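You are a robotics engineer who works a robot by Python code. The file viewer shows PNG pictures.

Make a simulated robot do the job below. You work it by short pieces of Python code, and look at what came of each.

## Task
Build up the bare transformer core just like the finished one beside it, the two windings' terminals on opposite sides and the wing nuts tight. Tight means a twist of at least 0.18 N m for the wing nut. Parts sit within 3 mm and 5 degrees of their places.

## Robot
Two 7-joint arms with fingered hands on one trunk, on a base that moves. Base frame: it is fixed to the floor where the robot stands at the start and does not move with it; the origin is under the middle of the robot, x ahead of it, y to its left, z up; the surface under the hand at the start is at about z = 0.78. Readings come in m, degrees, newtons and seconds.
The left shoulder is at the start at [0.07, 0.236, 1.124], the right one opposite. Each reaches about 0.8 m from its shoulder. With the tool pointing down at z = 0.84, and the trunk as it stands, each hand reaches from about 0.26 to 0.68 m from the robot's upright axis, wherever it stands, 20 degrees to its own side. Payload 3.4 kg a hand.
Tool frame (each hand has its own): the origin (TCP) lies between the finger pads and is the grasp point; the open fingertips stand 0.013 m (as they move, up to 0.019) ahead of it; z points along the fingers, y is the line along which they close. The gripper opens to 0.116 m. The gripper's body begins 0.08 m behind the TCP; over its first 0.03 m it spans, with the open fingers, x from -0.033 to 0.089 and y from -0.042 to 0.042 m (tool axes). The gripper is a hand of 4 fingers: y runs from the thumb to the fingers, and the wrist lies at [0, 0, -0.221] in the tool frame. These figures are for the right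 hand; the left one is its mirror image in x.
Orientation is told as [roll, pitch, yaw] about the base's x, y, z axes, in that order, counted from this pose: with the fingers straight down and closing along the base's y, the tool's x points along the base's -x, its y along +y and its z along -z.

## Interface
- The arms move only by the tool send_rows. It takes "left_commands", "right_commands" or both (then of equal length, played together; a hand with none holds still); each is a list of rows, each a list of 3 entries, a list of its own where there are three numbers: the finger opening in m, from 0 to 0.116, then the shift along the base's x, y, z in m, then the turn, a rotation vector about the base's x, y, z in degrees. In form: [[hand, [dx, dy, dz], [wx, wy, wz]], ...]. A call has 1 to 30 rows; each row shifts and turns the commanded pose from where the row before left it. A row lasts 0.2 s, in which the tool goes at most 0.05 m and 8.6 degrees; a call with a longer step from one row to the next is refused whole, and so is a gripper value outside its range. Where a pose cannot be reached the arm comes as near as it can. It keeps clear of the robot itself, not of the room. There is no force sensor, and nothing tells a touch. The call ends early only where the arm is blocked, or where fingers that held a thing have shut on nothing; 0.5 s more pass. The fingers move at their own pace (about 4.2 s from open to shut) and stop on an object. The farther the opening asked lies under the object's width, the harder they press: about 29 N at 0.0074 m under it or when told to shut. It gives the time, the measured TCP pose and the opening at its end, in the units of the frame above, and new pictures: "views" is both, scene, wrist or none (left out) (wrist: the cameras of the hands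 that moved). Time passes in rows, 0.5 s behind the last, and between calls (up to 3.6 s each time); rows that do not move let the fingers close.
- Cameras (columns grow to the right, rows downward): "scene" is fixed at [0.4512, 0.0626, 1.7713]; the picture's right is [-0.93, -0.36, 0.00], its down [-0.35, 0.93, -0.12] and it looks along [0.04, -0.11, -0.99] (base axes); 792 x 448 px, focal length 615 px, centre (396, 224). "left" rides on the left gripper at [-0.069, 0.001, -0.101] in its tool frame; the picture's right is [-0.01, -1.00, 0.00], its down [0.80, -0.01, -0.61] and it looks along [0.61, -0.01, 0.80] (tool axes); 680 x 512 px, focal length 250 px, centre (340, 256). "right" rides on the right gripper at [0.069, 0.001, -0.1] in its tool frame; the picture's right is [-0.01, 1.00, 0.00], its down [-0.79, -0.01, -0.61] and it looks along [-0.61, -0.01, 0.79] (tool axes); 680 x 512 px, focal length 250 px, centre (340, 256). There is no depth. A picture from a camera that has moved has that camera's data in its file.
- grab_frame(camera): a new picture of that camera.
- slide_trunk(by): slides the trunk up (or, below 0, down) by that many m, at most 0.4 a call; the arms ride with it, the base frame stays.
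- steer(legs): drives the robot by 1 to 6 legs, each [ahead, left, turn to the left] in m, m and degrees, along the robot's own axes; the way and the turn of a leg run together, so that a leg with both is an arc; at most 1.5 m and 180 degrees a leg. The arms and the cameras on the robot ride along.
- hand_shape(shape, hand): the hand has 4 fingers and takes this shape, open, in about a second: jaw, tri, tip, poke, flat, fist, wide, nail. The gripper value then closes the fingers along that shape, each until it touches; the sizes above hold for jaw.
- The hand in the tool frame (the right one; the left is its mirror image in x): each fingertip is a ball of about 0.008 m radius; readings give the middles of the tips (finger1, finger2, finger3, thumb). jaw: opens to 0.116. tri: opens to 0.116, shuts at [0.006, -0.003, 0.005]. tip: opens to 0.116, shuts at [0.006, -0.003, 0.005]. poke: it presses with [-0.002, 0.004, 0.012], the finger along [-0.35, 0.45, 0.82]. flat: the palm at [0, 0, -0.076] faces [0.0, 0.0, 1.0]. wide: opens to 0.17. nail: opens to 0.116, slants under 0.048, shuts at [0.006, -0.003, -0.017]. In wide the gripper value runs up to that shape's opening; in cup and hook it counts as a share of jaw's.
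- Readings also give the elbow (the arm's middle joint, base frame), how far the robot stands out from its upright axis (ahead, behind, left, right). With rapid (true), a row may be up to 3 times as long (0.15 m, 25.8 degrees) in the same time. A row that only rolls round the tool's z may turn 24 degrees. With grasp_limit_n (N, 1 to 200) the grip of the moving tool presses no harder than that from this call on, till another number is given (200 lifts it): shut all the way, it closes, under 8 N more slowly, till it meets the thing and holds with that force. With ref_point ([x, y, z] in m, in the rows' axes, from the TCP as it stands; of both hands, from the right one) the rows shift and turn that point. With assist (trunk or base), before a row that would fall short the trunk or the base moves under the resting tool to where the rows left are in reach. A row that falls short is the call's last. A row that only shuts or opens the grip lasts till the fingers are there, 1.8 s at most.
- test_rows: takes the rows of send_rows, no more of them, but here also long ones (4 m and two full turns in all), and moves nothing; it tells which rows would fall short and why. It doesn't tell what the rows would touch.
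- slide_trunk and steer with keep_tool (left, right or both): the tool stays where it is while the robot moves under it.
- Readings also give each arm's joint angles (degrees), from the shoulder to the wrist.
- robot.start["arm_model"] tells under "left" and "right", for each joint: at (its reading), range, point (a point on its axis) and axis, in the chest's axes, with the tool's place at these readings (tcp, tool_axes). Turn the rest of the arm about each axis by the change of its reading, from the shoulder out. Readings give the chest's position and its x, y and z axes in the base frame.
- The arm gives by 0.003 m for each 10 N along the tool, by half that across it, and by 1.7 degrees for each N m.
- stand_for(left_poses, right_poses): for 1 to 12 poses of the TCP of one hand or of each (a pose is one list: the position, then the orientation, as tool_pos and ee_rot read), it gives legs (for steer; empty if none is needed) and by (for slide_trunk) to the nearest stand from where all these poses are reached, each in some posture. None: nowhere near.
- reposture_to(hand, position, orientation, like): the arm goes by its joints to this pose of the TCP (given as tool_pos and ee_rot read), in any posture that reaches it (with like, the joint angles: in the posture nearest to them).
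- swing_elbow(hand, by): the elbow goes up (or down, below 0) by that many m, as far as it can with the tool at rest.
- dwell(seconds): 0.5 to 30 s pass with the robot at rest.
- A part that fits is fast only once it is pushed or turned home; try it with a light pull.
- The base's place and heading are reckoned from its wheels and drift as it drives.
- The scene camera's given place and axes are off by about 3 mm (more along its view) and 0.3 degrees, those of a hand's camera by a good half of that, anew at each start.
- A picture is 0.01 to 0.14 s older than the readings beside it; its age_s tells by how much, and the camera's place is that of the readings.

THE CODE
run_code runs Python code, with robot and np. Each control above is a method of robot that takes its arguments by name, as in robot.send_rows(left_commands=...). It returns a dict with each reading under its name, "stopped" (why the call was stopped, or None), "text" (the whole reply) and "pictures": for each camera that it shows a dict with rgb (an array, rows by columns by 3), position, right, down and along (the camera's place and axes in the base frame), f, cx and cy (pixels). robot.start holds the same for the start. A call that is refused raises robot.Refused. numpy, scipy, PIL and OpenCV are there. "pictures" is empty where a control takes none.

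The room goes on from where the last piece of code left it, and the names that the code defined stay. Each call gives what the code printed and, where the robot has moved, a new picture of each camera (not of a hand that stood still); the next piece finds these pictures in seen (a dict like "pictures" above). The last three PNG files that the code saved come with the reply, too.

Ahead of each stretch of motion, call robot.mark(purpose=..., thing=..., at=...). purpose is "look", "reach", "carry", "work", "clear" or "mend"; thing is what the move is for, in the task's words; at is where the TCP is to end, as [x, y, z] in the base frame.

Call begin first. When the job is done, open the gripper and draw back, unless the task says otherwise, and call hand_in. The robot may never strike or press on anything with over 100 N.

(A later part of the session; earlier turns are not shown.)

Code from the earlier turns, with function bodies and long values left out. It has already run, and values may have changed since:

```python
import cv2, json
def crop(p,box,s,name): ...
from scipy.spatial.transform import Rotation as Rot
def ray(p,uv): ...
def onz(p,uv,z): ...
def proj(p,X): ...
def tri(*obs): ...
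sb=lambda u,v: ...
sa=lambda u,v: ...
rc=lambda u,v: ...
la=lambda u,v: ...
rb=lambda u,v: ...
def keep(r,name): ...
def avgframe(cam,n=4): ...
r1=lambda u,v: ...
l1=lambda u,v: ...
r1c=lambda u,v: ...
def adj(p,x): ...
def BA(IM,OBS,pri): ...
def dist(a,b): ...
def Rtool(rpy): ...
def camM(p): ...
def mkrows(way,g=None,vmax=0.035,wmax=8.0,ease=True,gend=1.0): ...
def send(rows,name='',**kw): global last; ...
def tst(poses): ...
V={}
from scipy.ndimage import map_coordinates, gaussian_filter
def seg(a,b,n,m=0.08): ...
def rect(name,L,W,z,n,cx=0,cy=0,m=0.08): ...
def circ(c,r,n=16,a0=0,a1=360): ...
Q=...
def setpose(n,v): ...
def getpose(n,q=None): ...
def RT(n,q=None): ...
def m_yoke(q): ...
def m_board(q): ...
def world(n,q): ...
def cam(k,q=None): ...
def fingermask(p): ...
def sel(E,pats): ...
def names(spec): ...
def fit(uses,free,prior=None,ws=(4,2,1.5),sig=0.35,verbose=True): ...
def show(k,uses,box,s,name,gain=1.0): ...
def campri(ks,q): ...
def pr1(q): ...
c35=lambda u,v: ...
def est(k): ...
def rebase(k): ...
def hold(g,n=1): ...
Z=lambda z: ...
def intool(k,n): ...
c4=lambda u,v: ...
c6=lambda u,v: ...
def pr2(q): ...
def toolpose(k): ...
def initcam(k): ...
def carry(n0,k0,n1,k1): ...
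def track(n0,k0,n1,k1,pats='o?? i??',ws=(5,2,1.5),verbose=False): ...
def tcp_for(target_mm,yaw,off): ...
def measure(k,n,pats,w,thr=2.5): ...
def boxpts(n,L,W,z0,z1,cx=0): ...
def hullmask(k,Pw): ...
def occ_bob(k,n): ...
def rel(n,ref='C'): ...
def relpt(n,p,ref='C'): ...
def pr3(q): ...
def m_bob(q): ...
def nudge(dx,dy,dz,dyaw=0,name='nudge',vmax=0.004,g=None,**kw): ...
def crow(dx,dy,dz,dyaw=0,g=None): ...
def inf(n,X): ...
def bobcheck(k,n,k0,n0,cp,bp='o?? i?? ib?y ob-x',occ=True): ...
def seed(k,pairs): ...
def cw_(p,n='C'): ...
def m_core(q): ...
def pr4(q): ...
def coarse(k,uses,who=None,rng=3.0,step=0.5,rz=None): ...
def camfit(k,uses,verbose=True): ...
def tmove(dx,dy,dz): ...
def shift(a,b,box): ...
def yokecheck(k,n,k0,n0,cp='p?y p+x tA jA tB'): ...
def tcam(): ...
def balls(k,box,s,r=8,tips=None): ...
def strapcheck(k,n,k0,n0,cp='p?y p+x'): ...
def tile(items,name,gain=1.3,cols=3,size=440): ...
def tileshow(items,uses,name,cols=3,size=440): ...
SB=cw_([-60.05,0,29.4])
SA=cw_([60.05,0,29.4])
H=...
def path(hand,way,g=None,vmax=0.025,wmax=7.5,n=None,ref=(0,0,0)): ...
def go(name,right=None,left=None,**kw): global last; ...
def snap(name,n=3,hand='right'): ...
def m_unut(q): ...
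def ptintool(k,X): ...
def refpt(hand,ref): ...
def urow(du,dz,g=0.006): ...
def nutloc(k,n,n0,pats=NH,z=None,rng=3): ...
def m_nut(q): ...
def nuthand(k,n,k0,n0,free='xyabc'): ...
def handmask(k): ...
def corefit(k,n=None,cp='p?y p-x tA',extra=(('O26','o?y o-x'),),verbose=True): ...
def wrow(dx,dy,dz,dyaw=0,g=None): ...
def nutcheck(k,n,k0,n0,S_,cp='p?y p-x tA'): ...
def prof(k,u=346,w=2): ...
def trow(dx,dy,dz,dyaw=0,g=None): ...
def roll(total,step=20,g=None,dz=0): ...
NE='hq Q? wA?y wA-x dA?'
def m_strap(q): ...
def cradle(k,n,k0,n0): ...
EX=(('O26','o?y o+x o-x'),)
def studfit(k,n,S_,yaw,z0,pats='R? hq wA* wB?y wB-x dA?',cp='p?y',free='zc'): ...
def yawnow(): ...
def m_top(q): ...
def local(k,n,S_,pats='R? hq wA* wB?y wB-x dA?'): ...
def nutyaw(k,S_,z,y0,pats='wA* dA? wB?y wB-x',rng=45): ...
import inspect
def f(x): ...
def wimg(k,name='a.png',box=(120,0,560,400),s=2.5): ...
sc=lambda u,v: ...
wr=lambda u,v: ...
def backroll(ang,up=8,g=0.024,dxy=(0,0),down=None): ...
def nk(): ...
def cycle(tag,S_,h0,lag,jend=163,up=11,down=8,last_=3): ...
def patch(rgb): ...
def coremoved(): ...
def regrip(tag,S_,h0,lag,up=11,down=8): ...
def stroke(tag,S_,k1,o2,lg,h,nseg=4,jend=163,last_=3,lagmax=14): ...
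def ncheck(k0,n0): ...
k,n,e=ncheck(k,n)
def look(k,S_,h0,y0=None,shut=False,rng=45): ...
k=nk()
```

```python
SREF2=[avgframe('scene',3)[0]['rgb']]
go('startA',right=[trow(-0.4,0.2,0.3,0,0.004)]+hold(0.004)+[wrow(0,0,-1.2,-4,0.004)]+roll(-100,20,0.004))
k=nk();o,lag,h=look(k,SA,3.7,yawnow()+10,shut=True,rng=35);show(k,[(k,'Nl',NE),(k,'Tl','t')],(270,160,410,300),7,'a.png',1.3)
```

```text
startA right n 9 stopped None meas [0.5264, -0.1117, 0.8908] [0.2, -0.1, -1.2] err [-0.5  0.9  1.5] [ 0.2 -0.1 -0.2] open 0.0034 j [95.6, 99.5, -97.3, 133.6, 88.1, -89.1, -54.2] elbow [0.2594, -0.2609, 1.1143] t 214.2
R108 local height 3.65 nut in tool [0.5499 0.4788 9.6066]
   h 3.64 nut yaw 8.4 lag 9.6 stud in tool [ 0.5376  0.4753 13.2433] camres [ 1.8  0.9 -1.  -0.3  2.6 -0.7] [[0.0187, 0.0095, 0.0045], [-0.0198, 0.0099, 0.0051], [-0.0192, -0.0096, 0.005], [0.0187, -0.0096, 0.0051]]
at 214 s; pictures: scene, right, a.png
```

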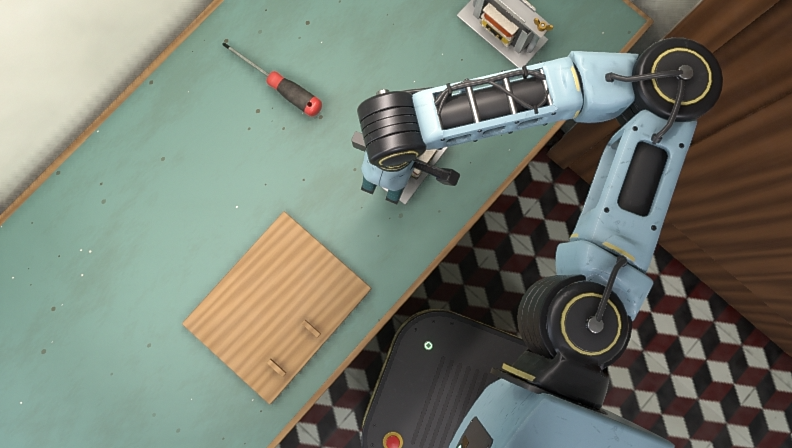

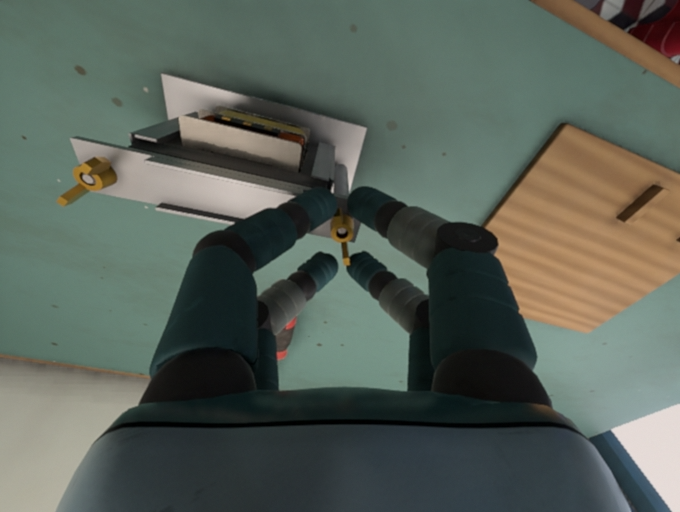

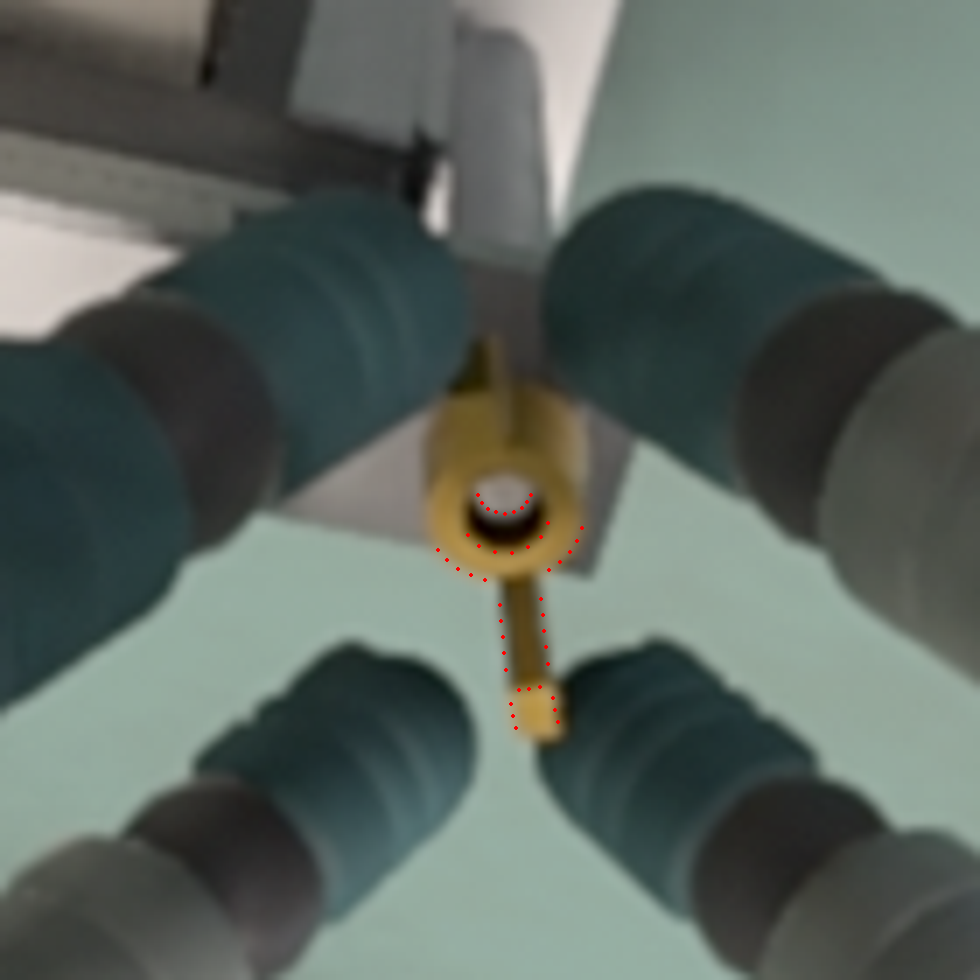

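```python
go('turnA1',right=roll(-217,22,0.004))
k=nk();o,lag,h=look(k,SA,3.05,yawnow()+10,shut=True,rng=35);show(k,[(k,'Nl',NE),(k,'Tl','t')],(270,160,410,300),6,'a.png',1.3)
crop(V['R108'],(50,125,170,215),9,'b.png')
```

```text
turnA1 right n 11 stopped None meas [0.5263, -0.1116, 0.8911] [0.1, 0.0, 141.9] err [-0.6  1.   1.8] [-0.08  0.06 -0.1 ] open 0.0034 j [95.7, 99.1, -97.8, 133.5, 87.7, -89.2, 163.0] elbow [0.2599, -0.261, 1.1179] t 217.0
R109 local height 3.10 nut in tool [ 0.6555 -0.0083 10.238 ]
   h 2.87 nut yaw 149.2 lag 7.2 stud in tool [ 0.5737  0.3164 13.1088] camres [-1.  -1.  -0.  -1.6  0.2 -0. ] [[0.0187, 0.0095, 0.0045], [-0.0189, 0.0088, 0.0041], [-0.0192, -0.0096, 0.005], [0.0187, -0.0096, 0.0051]]
at 217 s; pictures: scene, right, a.png, b.png
```

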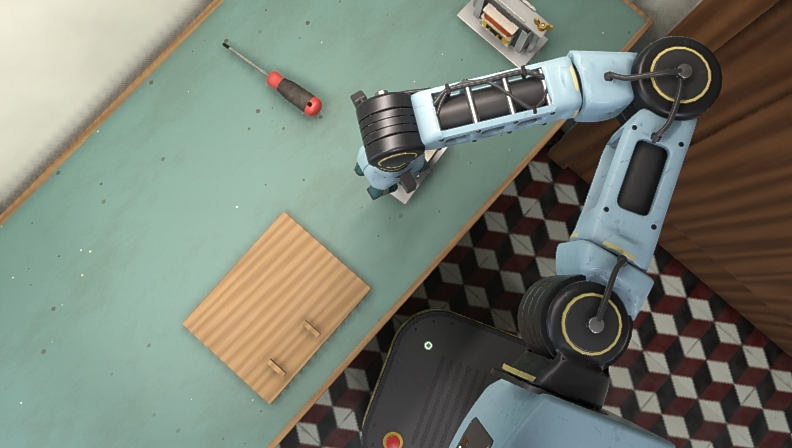

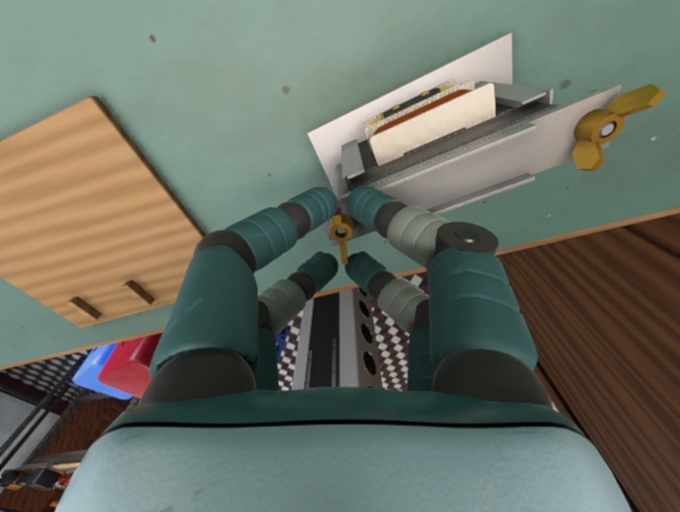

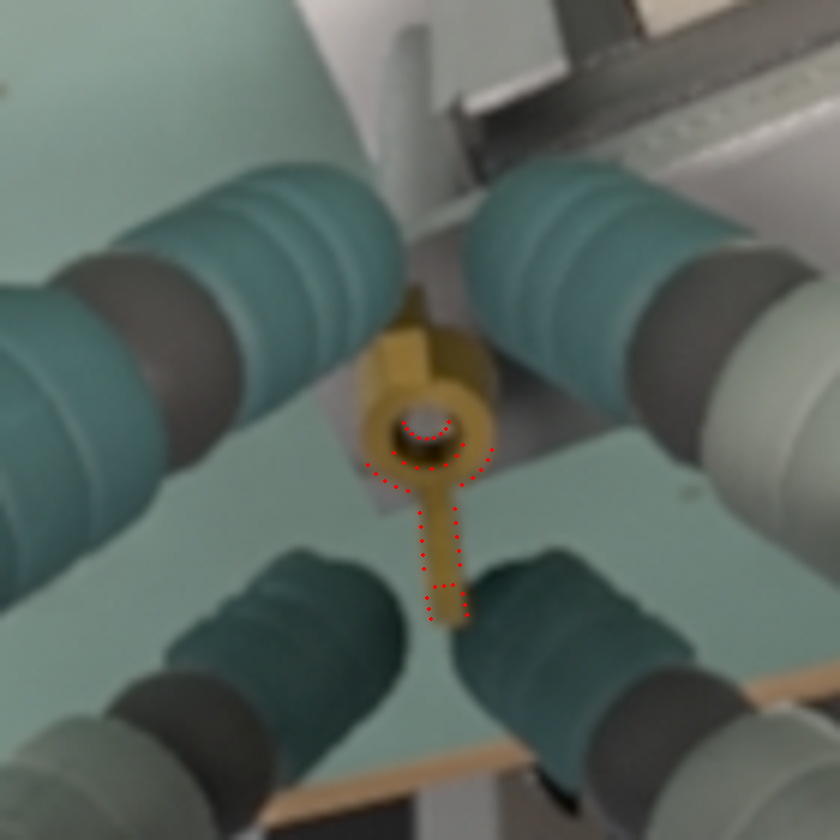

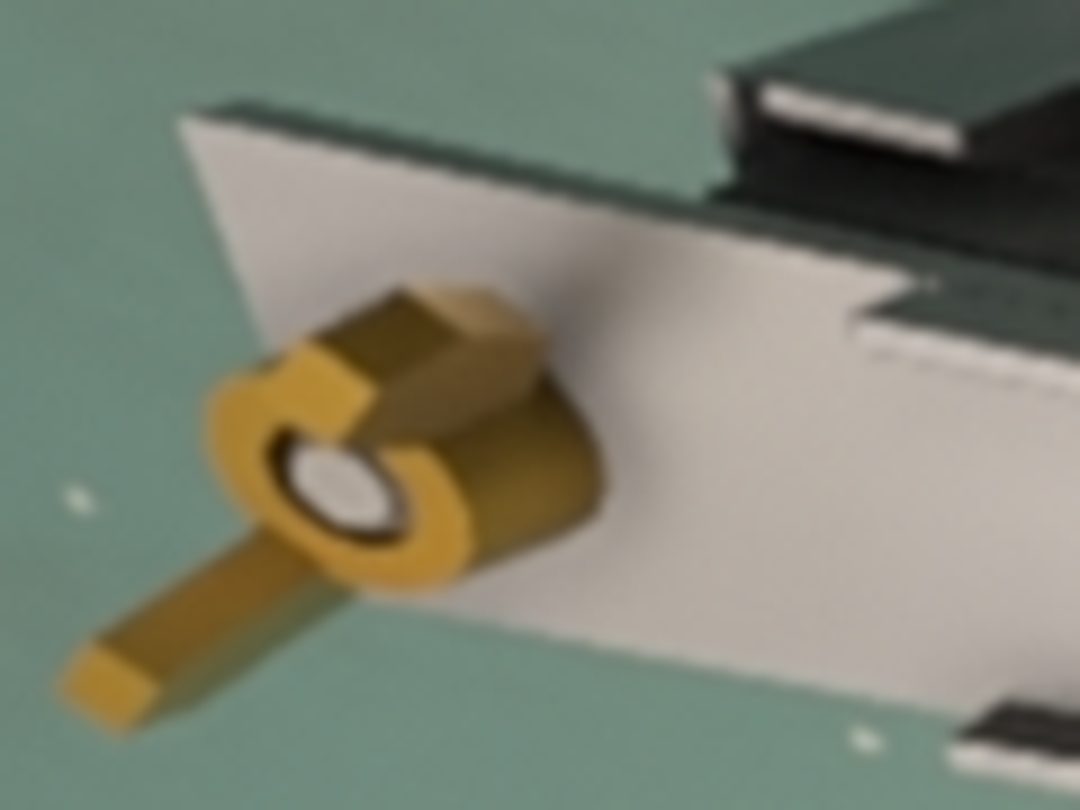

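```python
def cycleA(tag,h0,lag,jend=163):
    robot.mark(purpose='work',thing='second wing nut',at=[float(SA[0])/1000,float(SA[1])/1000,0.8893])
    go('back'+tag,right=backroll(180+lag,up=8,down=6,g=0.023))
    k1=nk();o,lg,h=look(k1,SA,h0,yawnow(),rng=30);o2=intool(k1,'Nl')[0]
    if np.hypot(*o2[:2])>2.2 or abs(lg)>7: wimg(k1,'a.png',(240,130,440,330),4);print('check failed');return None
    j7=last['right_joint angles'][6]
    go('turn'+tag,right=[trow(o2[0]*.5,o2[1]*.5,2,lg,0.004)]+hold(0.004)+roll(-(jend-j7)-lg,22,0.004))
    k2=nk();o,lg,h=look(k2,SA,h0-.5,yawnow()+12,shut=True,rng=45);KS.extend([k1,k2])
    return lg,h
KS=[];h0=3.05
for i in range(2):
    res=cycleA('A%d'%(i+2),h0,lag)
    if res is None or abs(res[0]-9)>7: break
    lag=res[0];h0-=.5
tile([(k_,(340,230),70) for k_ in KS],'a.png',cols=2,size=500);print(res,h0)
```

```text
backA2 right n 14 stopped None meas [0.5286, -0.112, 0.8921] [0.2, 0.0, -31.0] err [1.7 0.6 0.8] [ 0.17 -0.1  -0.16] open 0.0221 j [96.9, 99.5, -98.2, 133.5, 88.2, -89.5, -24.4] elbow [0.2599, -0.2616, 1.1174] t 220.3
R110 local height 3.04 nut in tool [ 1.5249  0.7148 12.2205]
   h 3.04 nut yaw -30.7 lag 0.3 stud in tool [ 1.5328  0.8901 15.2613] camres [2.4 0.8 1.  0.7 1.6 0. ] [[0.019, 0.019, 0.0049], [-0.0192, 0.0187, 0.0051], [-0.0185, -0.0204, 0.0053], [0.0188, -0.0201, 0.0049]]
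turnA2 right n 12 stopped None meas [0.5273, -0.1121, 0.8911] [-0.1, -0.3, 141.9] err [ 0.8 -0.2  1.8] [0.26 0.17 0.14] open 0.0042 j [94.9, 99.1, -96.7, 133.3, 88.4, -89.1, 162.9] elbow [0.2611, -0.2631, 1.1195] t 223.2
R111 local height 2.70 nut in tool [ 0.6223  0.583  11.4585]
   h 2.10 nut yaw 150.6 lag 8.7 stud in tool [ 0.6027  0.7362 13.5547] camres [-2.2  1.1 -0.3 -1.4  0.3 -0.1] [[0.019, 0.0059, 0.0037], [-0.0198, 0.0089, 0.0039], [-0.0184, -0.0076, 0.0028], [0.0196, -0.0093, 0.0039]]
backA3 right n 15 stopped None meas [0.527, -0.1113, 0.8934] [0.1, 0.1, -29.8] err [0.5 0.6 2.1] [ 0.14  0.04 -0.21] open 0.0237 j [98.3, 99.5, -99.5, 133.7, 88.2, -89.9, -25.5] elbow [0.2594, -0.2603, 1.1174] t 226.6
R112 local height 2.61 nut in tool [-0.2053  0.4081 14.1219]
   h 2.65 nut yaw -30.0 lag -0.2 stud in tool [-0.2012  0.4717 16.7715] camres [ 1.2 -0.3 -0.7  0.   2.2 -0.8] [[0.0188, 0.0202, 0.0045], [-0.0193, 0.0188, 0.0044], [-0.019, -0.0194, 0.0035], [0.0188, -0.0198, 0.0042]]
turnA3 right n 12 stopped None meas [0.5275, -0.1132, 0.8912] [0.1, -0.2, 141.8] err [ 0.9 -1.4  1.9] [ 0.04  0.22 -0.11] open 0.0054 j [97.2, 99.1, -99.2, 133.2, 87.9, -89.3, 162.9] elbow [0.2604, -0.2586, 1.1186] t 229.6
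R113 local height 2.08 nut in tool [ 0.23   -0.2097 11.0759]
   h 1.66 nut yaw 155.8 lag 13.8 stud in tool [ 0.2254 -0.0057 12.7408] camres [-2.1  0.9 -3.  -1.7  0.4  0.4] [[0.0192, 0.0032, 0.002], [-0.0186, 0.0095, 0.0039], [-0.0193, -0.0038, 0.0024], [0.019, -0.0072, 0.0026]]
(np.float64(13.840269380065266), 2.0798275308592338) 2.05
at 230 s; pictures: scene, a.png
```

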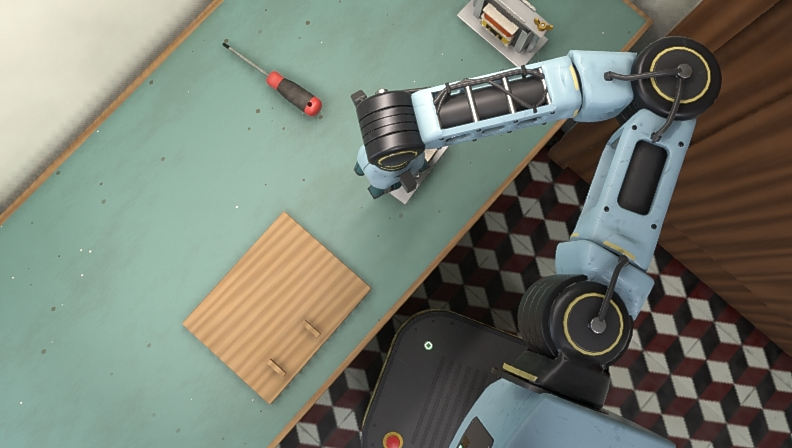

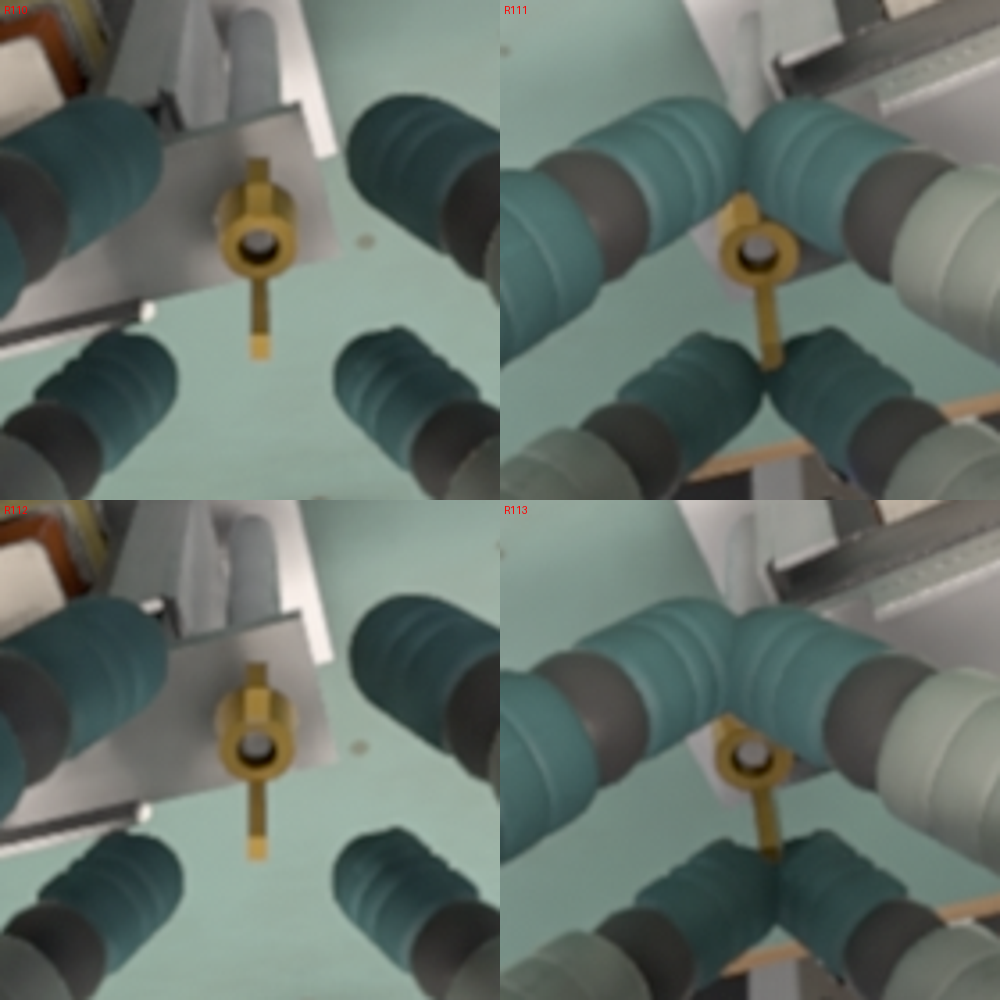

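```python
def cycleA2(tag,h0,lag,jend=163,nseg=1):
    robot.mark(purpose='work',thing='second wing nut',at=[float(SA[0])/1000,float(SA[1])/1000,0.8885])
    up=897.3-H['right']['p'][2]*1000
    go('back'+tag,right=backroll(180+lag,up=up,down=8.8,g=0.023)+hold(0.004))
    k1=nk();o,lg,h=look(k1,SA,h0,yawnow(),shut=True,rng=30);o2=intool(k1,'Nl')[0];KS.append(k1)
    if np.hypot(*o2[:2])>2.2 or abs(lg)>9: print('check failed');return None
    tz=max(t[2] for t in last['right_fingertips'])*1000;sz=last['right_tool_pos'][2]*1000-877.5;dz=float(np.clip(0.7*(sz-(tz+7.3)),-1.5,1.0));print('   tips',tz,'stud z',sz,'dz',dz)
    tot=-(jend-last['right_joint angles'][6]);pre=[trow(o2[0]*.5,o2[1]*.5,dz,-5,0.004)];tot+=5
    for i in range(nseg):
        go('turn%s_%d'%(tag,i),right=pre+roll(tot/nseg,22 if nseg<3 else 17,0.004));pre=[]
        k2=nk();o,lg,h=look(k2,SA,h0-.5*(i+1)/nseg,yawnow()+12,shut=True,rng=45);KS.append(k2)
        if lg>19 or np.abs(campri([k2],Q)[:6]).max()>5: print('STOP');break
    return lg,h
KS=[]
for i in range(2):
    res=cycleA2('A%d'%(i+4),h0,lag)
    if res is None: break
    lag=res[0];h0-=.5
    if abs(res[0]-9)>8: break
tile([(k_,(340,230),70) for k_ in KS],'a.png',cols=2,size=500);print(res,h0)
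```

```text
backA4 right n 16 stopped None meas [0.5262, -0.1123, 0.8886] [0.1, 0.0, -24.4] err [-0.4 -0.5  0.1] [ 0.09 -0.04 -0.15] open 0.0043 j [101.3, 99.5, -103.2, 133.5, 87.3, -89.7, -31.0] elbow [0.2597, -0.2573, 1.1155] t 235.1
R114 local height 2.29 nut in tool [ 0.6253  0.3153 10.1558]
   h 1.95 nut yaw -24.3 lag -0.0 stud in tool [ 0.6161  0.2711 12.1021] camres [ 3.  -0.6  0.7 -0.9  2.  -0.4] [[0.0183, 0.0078, 0.0027], [-0.0187, 0.006, 0.0027], [-0.0182, -0.0056, 0.0032], [0.0179, -0.0066, 0.0031]]
   tips 3.2 stud z 11.099999999999909 dz 0.4199999999999363
turnA4_0 right n 11 stopped None meas [0.5257, -0.112, 0.8884] [0.0, -0.4, 141.8] err [-0.7 -0.5  0.3] [0.25 0.31 0.05] open 0.0046 j [100.3, 99.4, -102.3, 133.4, 87.5, -89.6, 162.9] elbow [0.2587, -0.2596, 1.1163] t 237.9
R115 local height 1.62 nut in tool [ 0.9351 -0.0174 10.5538]
   h 1.20 nut yaw 145.4 lag 3.5 stud in tool [ 0.9419  0.2622 11.7596] camres [-0.1  0.6 -1.6 -1.  -0.2 -0.3] [[0.0189, 0.0042, 0.0021], [-0.0187, 0.006, 0.0027], [-0.0198, -0.0051, 0.0029], [0.0198, -0.007, 0.0031]]
backA5 right n 15 stopped None meas [0.5264, -0.1116, 0.8898] [0.0, 0.2, -34.9] err [-0.  -0.1  1.3] [ 0.11  0.16 -0.17] open 0.0031 j [98.8, 99.4, -100.9, 133.7, 87.4, -89.3, -20.2] elbow [0.2599, -0.2612, 1.1162] t 242.6
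R116 local height 1.64 nut in tool [-0.5017  0.3199 11.3805]
   h 1.21 nut yaw -34.8 lag 0.0 stud in tool [-0.4894  0.214  12.5933] camres [ 0.5 -0.6  0.6 -0.5  2.2 -0.8] [[0.0193, 0.0071, 0.0029], [-0.0198, 0.0082, 0.0042], [-0.0187, -0.0083, 0.0038], [0.0184, -0.0067, 0.004]]
   tips 4.2 stud z 12.300000000000068 dz 0.5600000000000477
turnA5_0 right n 11 stopped None meas [0.5266, -0.1115, 0.8875] [0.1, -0.1, 142.1] err [-0.1  0.1 -0.4] [-0.02  0.14  0.03] open 0.005 j [96.3, 99.2, -98.0, 133.6, 88.0, -89.4, 162.8] elbow [0.2592, -0.2625, 1.1153] t 245.4
R117 local height 1.25 nut in tool [ 0.9436  0.1335 10.271 ]
   h 0.57 nut yaw 150.1 lag 7.9 stud in tool [ 0.9587  0.2882 10.8454] camres [-2.2  1.8 -1.2 -1.2  0.2 -0.6] [[0.019, 0.01, 0.0039], [-0.019, 0.0081, 0.0046], [-0.0191, -0.0099, 0.004], [0.0191, -0.0098, 0.0034]]
(np.float64(7.857117193136915), 1.252865043283009) 1.0499999999999998
at 246 s; pictures: scene, a.png
```

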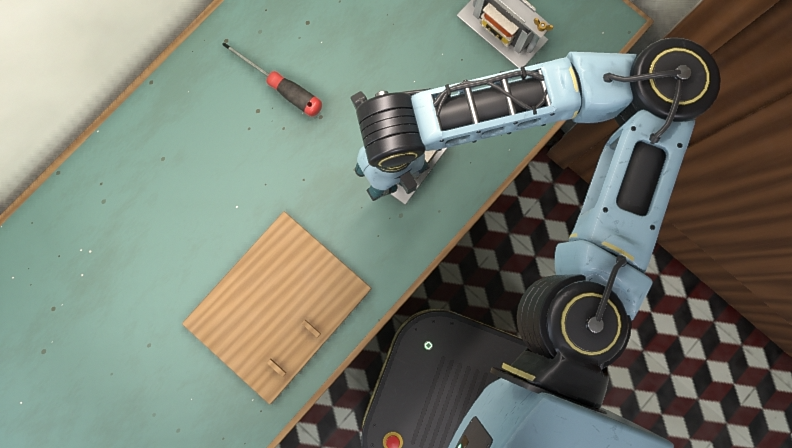

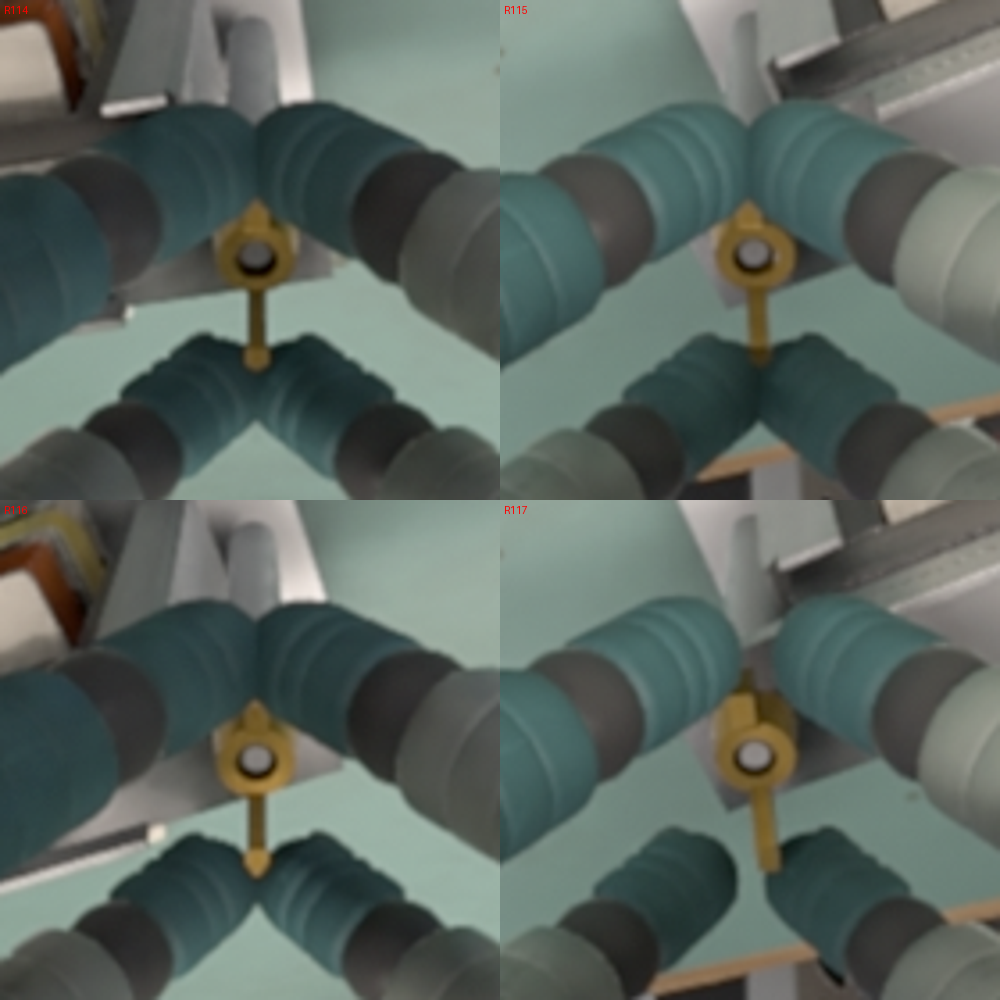

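```python
src=inspect.getsource(cycleA2).replace('tz+7.3','tz+8.0');exec(src)
KS=[]
for i in range(2):
    res=cycleA2('A%d'%(i+6),h0,lag,nseg=1 if i==0 else 2)
    if res is None: break
    lag=res[0];h0-=.5
    if abs(res[0]-8)>8: break
tile([(k_,(340,230),70) for k_ in KS],'a.png',cols=3,size=450);print(res,h0)
```

```text
backA6 right n 15 stopped None meas [0.5275, -0.1117, 0.8898] [0.3, 0.0, -30.2] err [ 0.8 -0.1  1.3] [ 0.26 -0.15 -0.12] open 0.0028 j [99.1, 99.7, -100.6, 133.8, 87.7, -89.5, -25.1] elbow [0.2576, -0.2589, 1.1154] t 250.3
R118 local height 1.20 nut in tool [-0.1075  0.3621 12.2385]
   h 1.09 nut yaw -31.0 lag -0.8 stud in tool [-0.105   0.2811 13.3265] camres [ 3.  -0.5 -0.7 -0.3  1.7 -0.4] [[0.019, 0.01, 0.0039], [-0.0193, 0.0091, 0.0052], [-0.0191, -0.0099, 0.004], [0.0193, -0.0104, 0.0048]]
   tips 5.2 stud z 12.300000000000068 dz -0.6299999999999517
turnA6_0 right n 11 stopped None meas [0.5275, -0.1119, 0.8917] [0.2, -0.1, 141.8] err [ 0.6 -0.5  2.6] [-0.1   0.2  -0.02] open 0.0045 j [99.1, 99.2, -100.7, 133.5, 87.8, -89.8, 163.0] elbow [0.2579, -0.2628, 1.1172] t 253.0
R119 local height 1.03 nut in tool [ 0.4828  0.5875 13.3121]
   h 0.13 nut yaw 149.8 lag 7.7 stud in tool [ 0.7867  1.0311 13.442 ] camres [-1.4 -1.8 -0.6 -2.2 -0.1 -0.2] [[0.0191, 0.0091, 0.0042], [-0.0193, 0.0091, 0.0052], [-0.0186, -0.0095, 0.0045], [0.0194, -0.0096, 0.0039]]
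backA7 right n 15 stopped None meas [0.5271, -0.1114, 0.8912] [0.2, 0.1, -30.3] err [0.2 0.  2.7] [ 0.22 -0.01  0.19] open 0.0037 j [96.1, 99.4, -97.9, 133.6, 88.1, -89.1, -24.9] elbow [0.2626, -0.2623, 1.1185] t 257.2
R120 local height 0.96 nut in tool [ 0.2955  0.0686 11.6997]
   h 0.81 nut yaw -19.0 lag 11.3 stud in tool [ 0.2797  0.0138 12.5046] camres [ 0.8 -0.3  0.2 -0.4  2.3 -0.8] [[0.0178, 0.0107, 0.0039], [-0.0193, 0.0091, 0.0052], [-0.0193, -0.0092, 0.005], [0.0183, -0.0098, 0.0053]]
check failed
None 0.5499999999999998
at 257 s; pictures: scene, right, a.png
```

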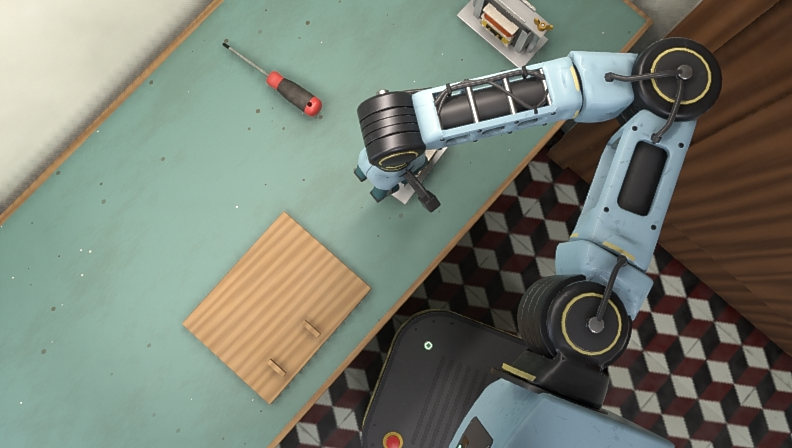

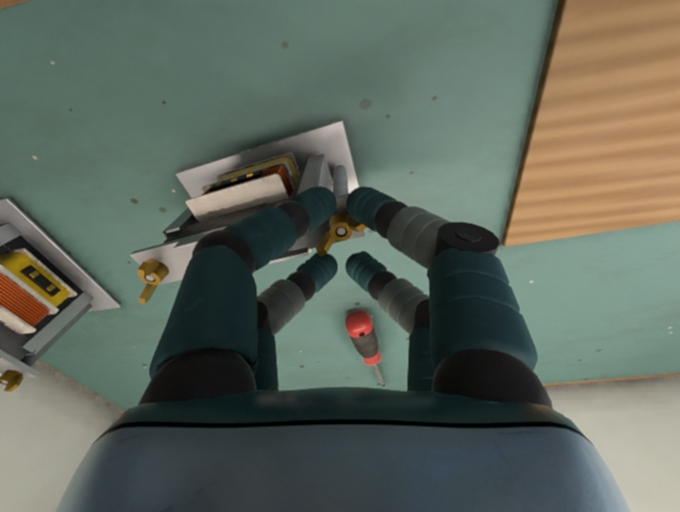

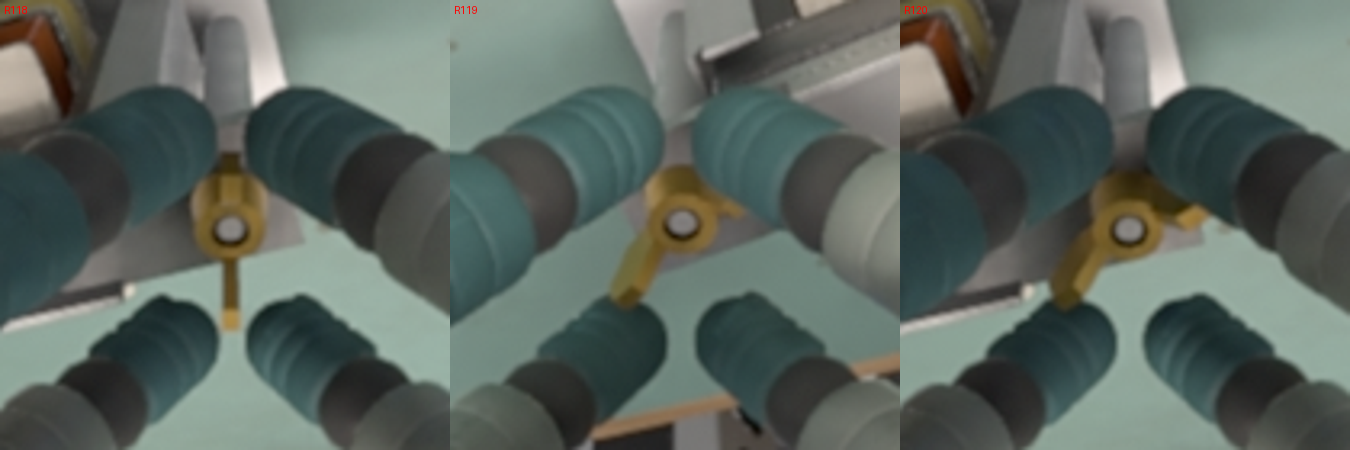

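```python
def nutyaw2(k,X_,y0,rng=89):
    im=gaussian_filter(V[k]['rgb'].astype(float),(.7,.7,0));gold=(((im[...,0]-im[...,2])/(im.sum(2)+30))>0.10);c=cam(k);hm=((im[...,2]>1.3*im[...,0]+2)&(im[...,1]>1.25*im[...,0]));u0,v0=proj(c,X_).astype(int);sl=np.s_[v0-50:v0+50,u0-50:u0+50]
    prof=[(5,0),(10,8),(14.55,8),(15.7,1.4),(12,-4),(6,-7)];th=np.linspace(0,2*np.pi,24);hub=np.r_[np.c_[5.75*np.cos(th),5.75*np.sin(th),0*th],np.c_[6.5*np.cos(th),6.5*np.sin(th),0*th-9]]
    ys=np.arange(y0-rng,y0+rng+.1,1.);sc_=[]
    for y in ys:
        Rz=Rot.from_euler('z',y,degrees=True).as_matrix();m=np.zeros((512,680),np.uint8)
        for P_ in [hub]+[np.array([[s*r_,t,z] for r_,z in prof for t in(-1.55,1.55)]) for s in(1,-1)]:
            cv2.fillConvexPoly(m,cv2.convexHull(((proj(c,P_@Rz.T+X_)-.5)*8).round().astype(np.int32)),1,shift=3)
        sc_.append((((m>0)!=gold)&~hm)[sl].sum())
    return ys[int(np.argmin(sc_))]
def relook(k,S_,h0,y0=None,pats=NE):
    n='N'+k[1:];y0=yawnow() if y0 is None else y0;cp='p?y p-x' if S_ is SB else 'p?y p+x'
    setpose(n,[S_[0],S_[1],S_[2]+h0,0,0,y0]);V[k]['occ']=handmask(k)|hullmask(k,boxpts(n,34,34,8,-9))|hullmask(k,boxpts('C',140,28,26,0));V[k]['held']=(n,)
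    U=[(k,'C',cp)]+[(k,a,b) for a,b in EX];camfit(k,U,False)
    yy=nutyaw2(k,S_+[0,0,h0],y0);Q[n+'.c']=yy;fit([(k,n,pats)],n+':zc',ws=(2,1.5),verbose=False)
    h=local(k,n,S_,pats);o=ptintool(k,S_);lag=(intool(k,'Nl')[1][2]+90)%180-90
    print('   h %.2f'%(Q[n+'.z']-S_[2]),'nut yaw %.1f (sil %.0f)'%(Q['Nl.c'],yy),'lag %.1f'%lag,'stud in tool',o,'camres',campri([k],Q)[:6].round(1),V[k]['rd']['right_fingertips']);return o,lag,h
def look2(S_,h0,pats=NE):
    k=nk();snap(k);return (k,)+relook(k,S_,h0,None,pats)
relook('R119',SA,1.0,141.8);show('R119',[('R119','Nl',NE)],(280,170,400,290),6,'a.png',1.3)
relook('R120',SA,1.0);show('R120',[('R120','Nl',NE)],(280,170,400,290),6,'b.png',1.3)
```

```text
R119 local height 1.03 nut in tool [ 0.8929  0.5781 12.6575]
   h 0.78 nut yaw 97.8 (sil 96) lag -44.3 stud in tool [ 0.7867  1.0311 13.442 ] camres [-1.4 -1.8 -0.6 -2.2 -0.1 -0.2] [[0.0191, 0.0091, 0.0042], [-0.0193, 0.0091, 0.0052], [-0.0186, -0.0095, 0.0045], [0.0194, -0.0096, 0.0039]]
R120 local height 1.05 nut in tool [ 0.2972 -0.0201 11.6046]
   h 0.90 nut yaw -82.7 (sil -84) lag -52.4 stud in tool [ 0.2797  0.0138 12.5046] camres [ 0.8 -0.3  0.2 -0.4  2.3 -0.8] [[0.0178, 0.0107, 0.0039], [-0.0193, 0.0091, 0.0052], [-0.0193, -0.0092, 0.005], [0.0183, -0.0098, 0.0053]]
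at 257 s; pictures: a.png, b.png
```

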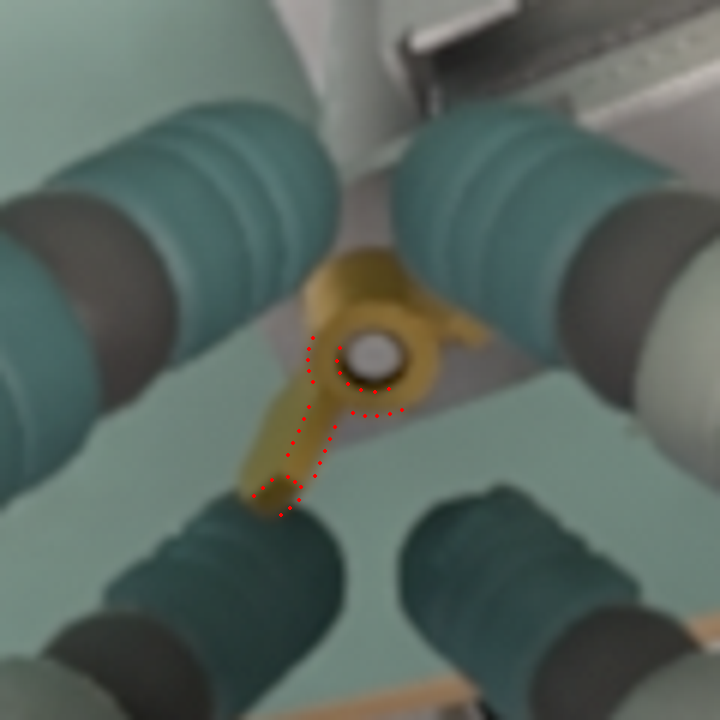

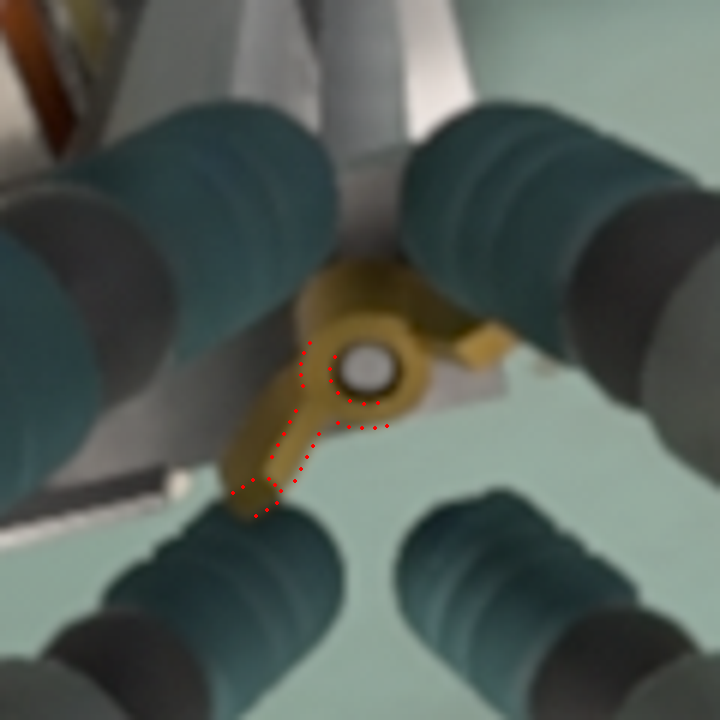

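```python
go('turnA7_0',right=[trow(0.1,0,1.0,-6,0.004)]+roll(-88,22,0.004))
k,o,lag,h=look2(SA,0.75);show(k,[(k,'Nl',NE)],(260,150,420,310),5,'a.png',1.3)
```

```text
turnA7_0 right n 6 stopped None meas [0.5267, -0.112, 0.8896] [-0.2, -0.1, -124.4] err [-0.1 -0.6  2.1] [0.03 0.22 0.09] open 0.0029 j [97.7, 99.3, -99.9, 133.5, 87.6, -89.2, 69.2] elbow [0.259, -0.2626, 1.1158] t 259.0
R121 local height 0.70 nut in tool [ 0.4413  0.4841 11.5183]
   h 0.96 nut yaw -170.9 (sil -170) lag -46.7 stud in tool [ 0.4853  0.327  12.4827] camres [-0.3 -0.6 -2.2  0.6  0.3  0.3] [[0.0178, 0.0107, 0.0039], [-0.0193, 0.0091, 0.0052], [-0.0193, -0.0092, 0.005], [0.0183, -0.0098, 0.0053]]
at 259 s; pictures: scene, right, a.png
```

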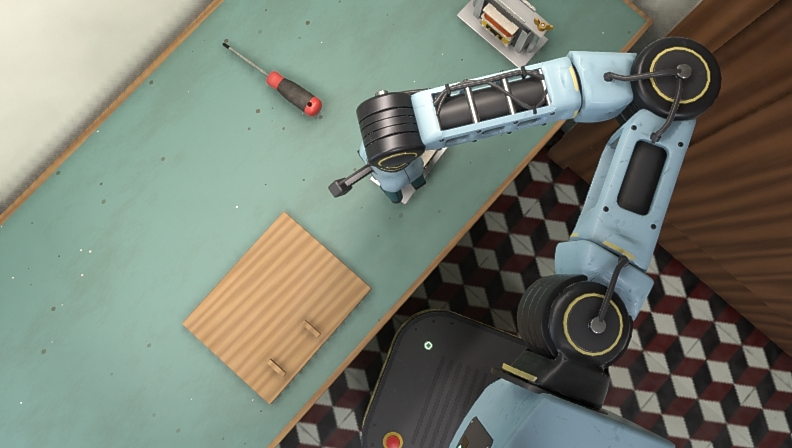

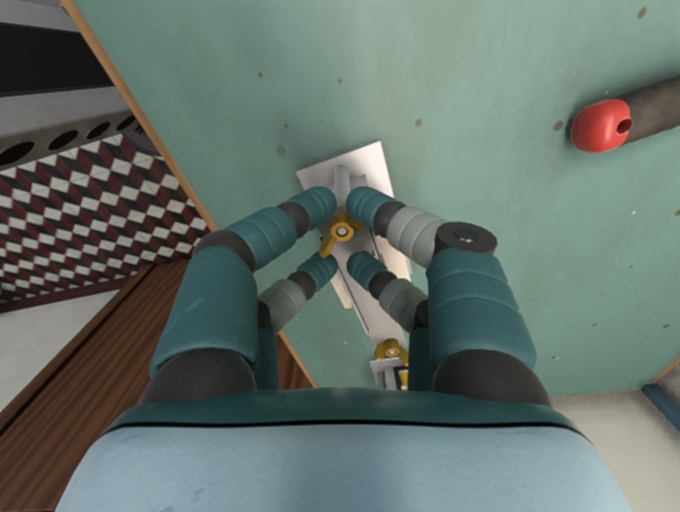

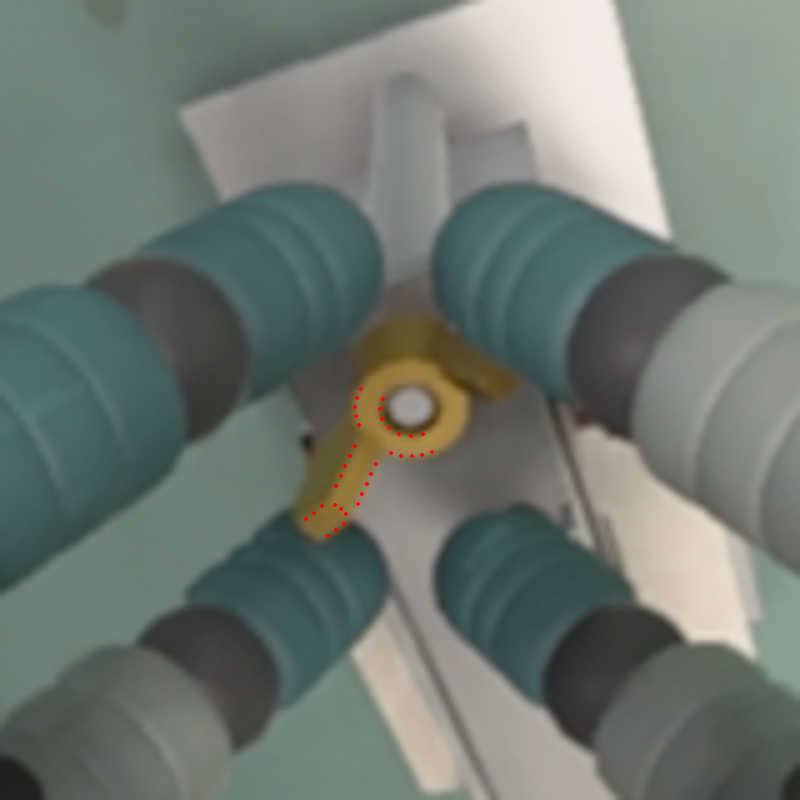

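```python
go('turnA7_1',right=roll(-94,22,0.004))
k,o,lag,h=look2(SA,0.5);show(k,[(k,'Nl',NE)],(260,150,420,310),4,'a.png',1.3)
if abs(lag+46)<5:
    robot.mark(purpose='work',thing='second wing nut',at=[float(SA[0])/1000,float(SA[1])/1000,0.8875])
    up=897.3-H['right']['p'][2]*1000
    go('backA8',right=backroll(360+lag,up=up,down=7.5,g=0.023))
    k,o,lag,h=look2(SA,0.5,'R? hq wA* wB?y wB-x dA?');show(k,[(k,'Nl',NE)],(260,150,420,310),4,'b.png',1.3)
```

```text
turnA7_1 right n 6 stopped None meas [0.5269, -0.112, 0.8896] [0.1, 0.0, 141.3] err [ 0.1 -0.6  2.1] [-0.08  0.06 -0.21] open 0.0032 j [96.9, 99.1, -99.0, 133.6, 87.5, -89.3, 163.7] elbow [0.259, -0.2626, 1.1158] t 260.9
R122 local height 0.71 nut in tool [ 0.6201  0.3358 11.5107]
   h 0.15 nut yaw 95.9 (sil 96) lag -45.6 stud in tool [ 0.5802  0.5936 11.6657] camres [-1.2  0.5 -1.4 -1.2  0.7 -0. ] [[0.0178, 0.0107, 0.0039], [-0.0193, 0.0091, 0.0052], [-0.0193, -0.0107, 0.0051], [0.0183, -0.0098, 0.0053]]
backA8 right n 20 stopped None meas [0.5266, -0.1107, 0.8918] [0.3, -0.2, 96.1] err [-0.2  0.7  2. ] [0.17 0.32 0.21] open 0.0221 j [97.3, 99.3, -98.6, 133.4, 88.4, -89.8, -151.4] elbow [0.2586, -0.2599, 1.117] t 265.5
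R123 local height 0.66 nut in tool [ 0.38   -0.2355 13.8386]
   h 0.49 nut yaw 94.8 (sil 96) lag -1.3 stud in tool [ 0.3935  0.0775 14.3311] camres [ 2.1  0.1  2.1 -1.5  0.8 -0.3] [[0.0189, 0.0197, 0.0051], [-0.0191, 0.0187, 0.0053], [-0.0195, -0.0199, 0.005], [0.0194, -0.0203, 0.0051]]
at 266 s; pictures: scene, right, a.png, b.png
```

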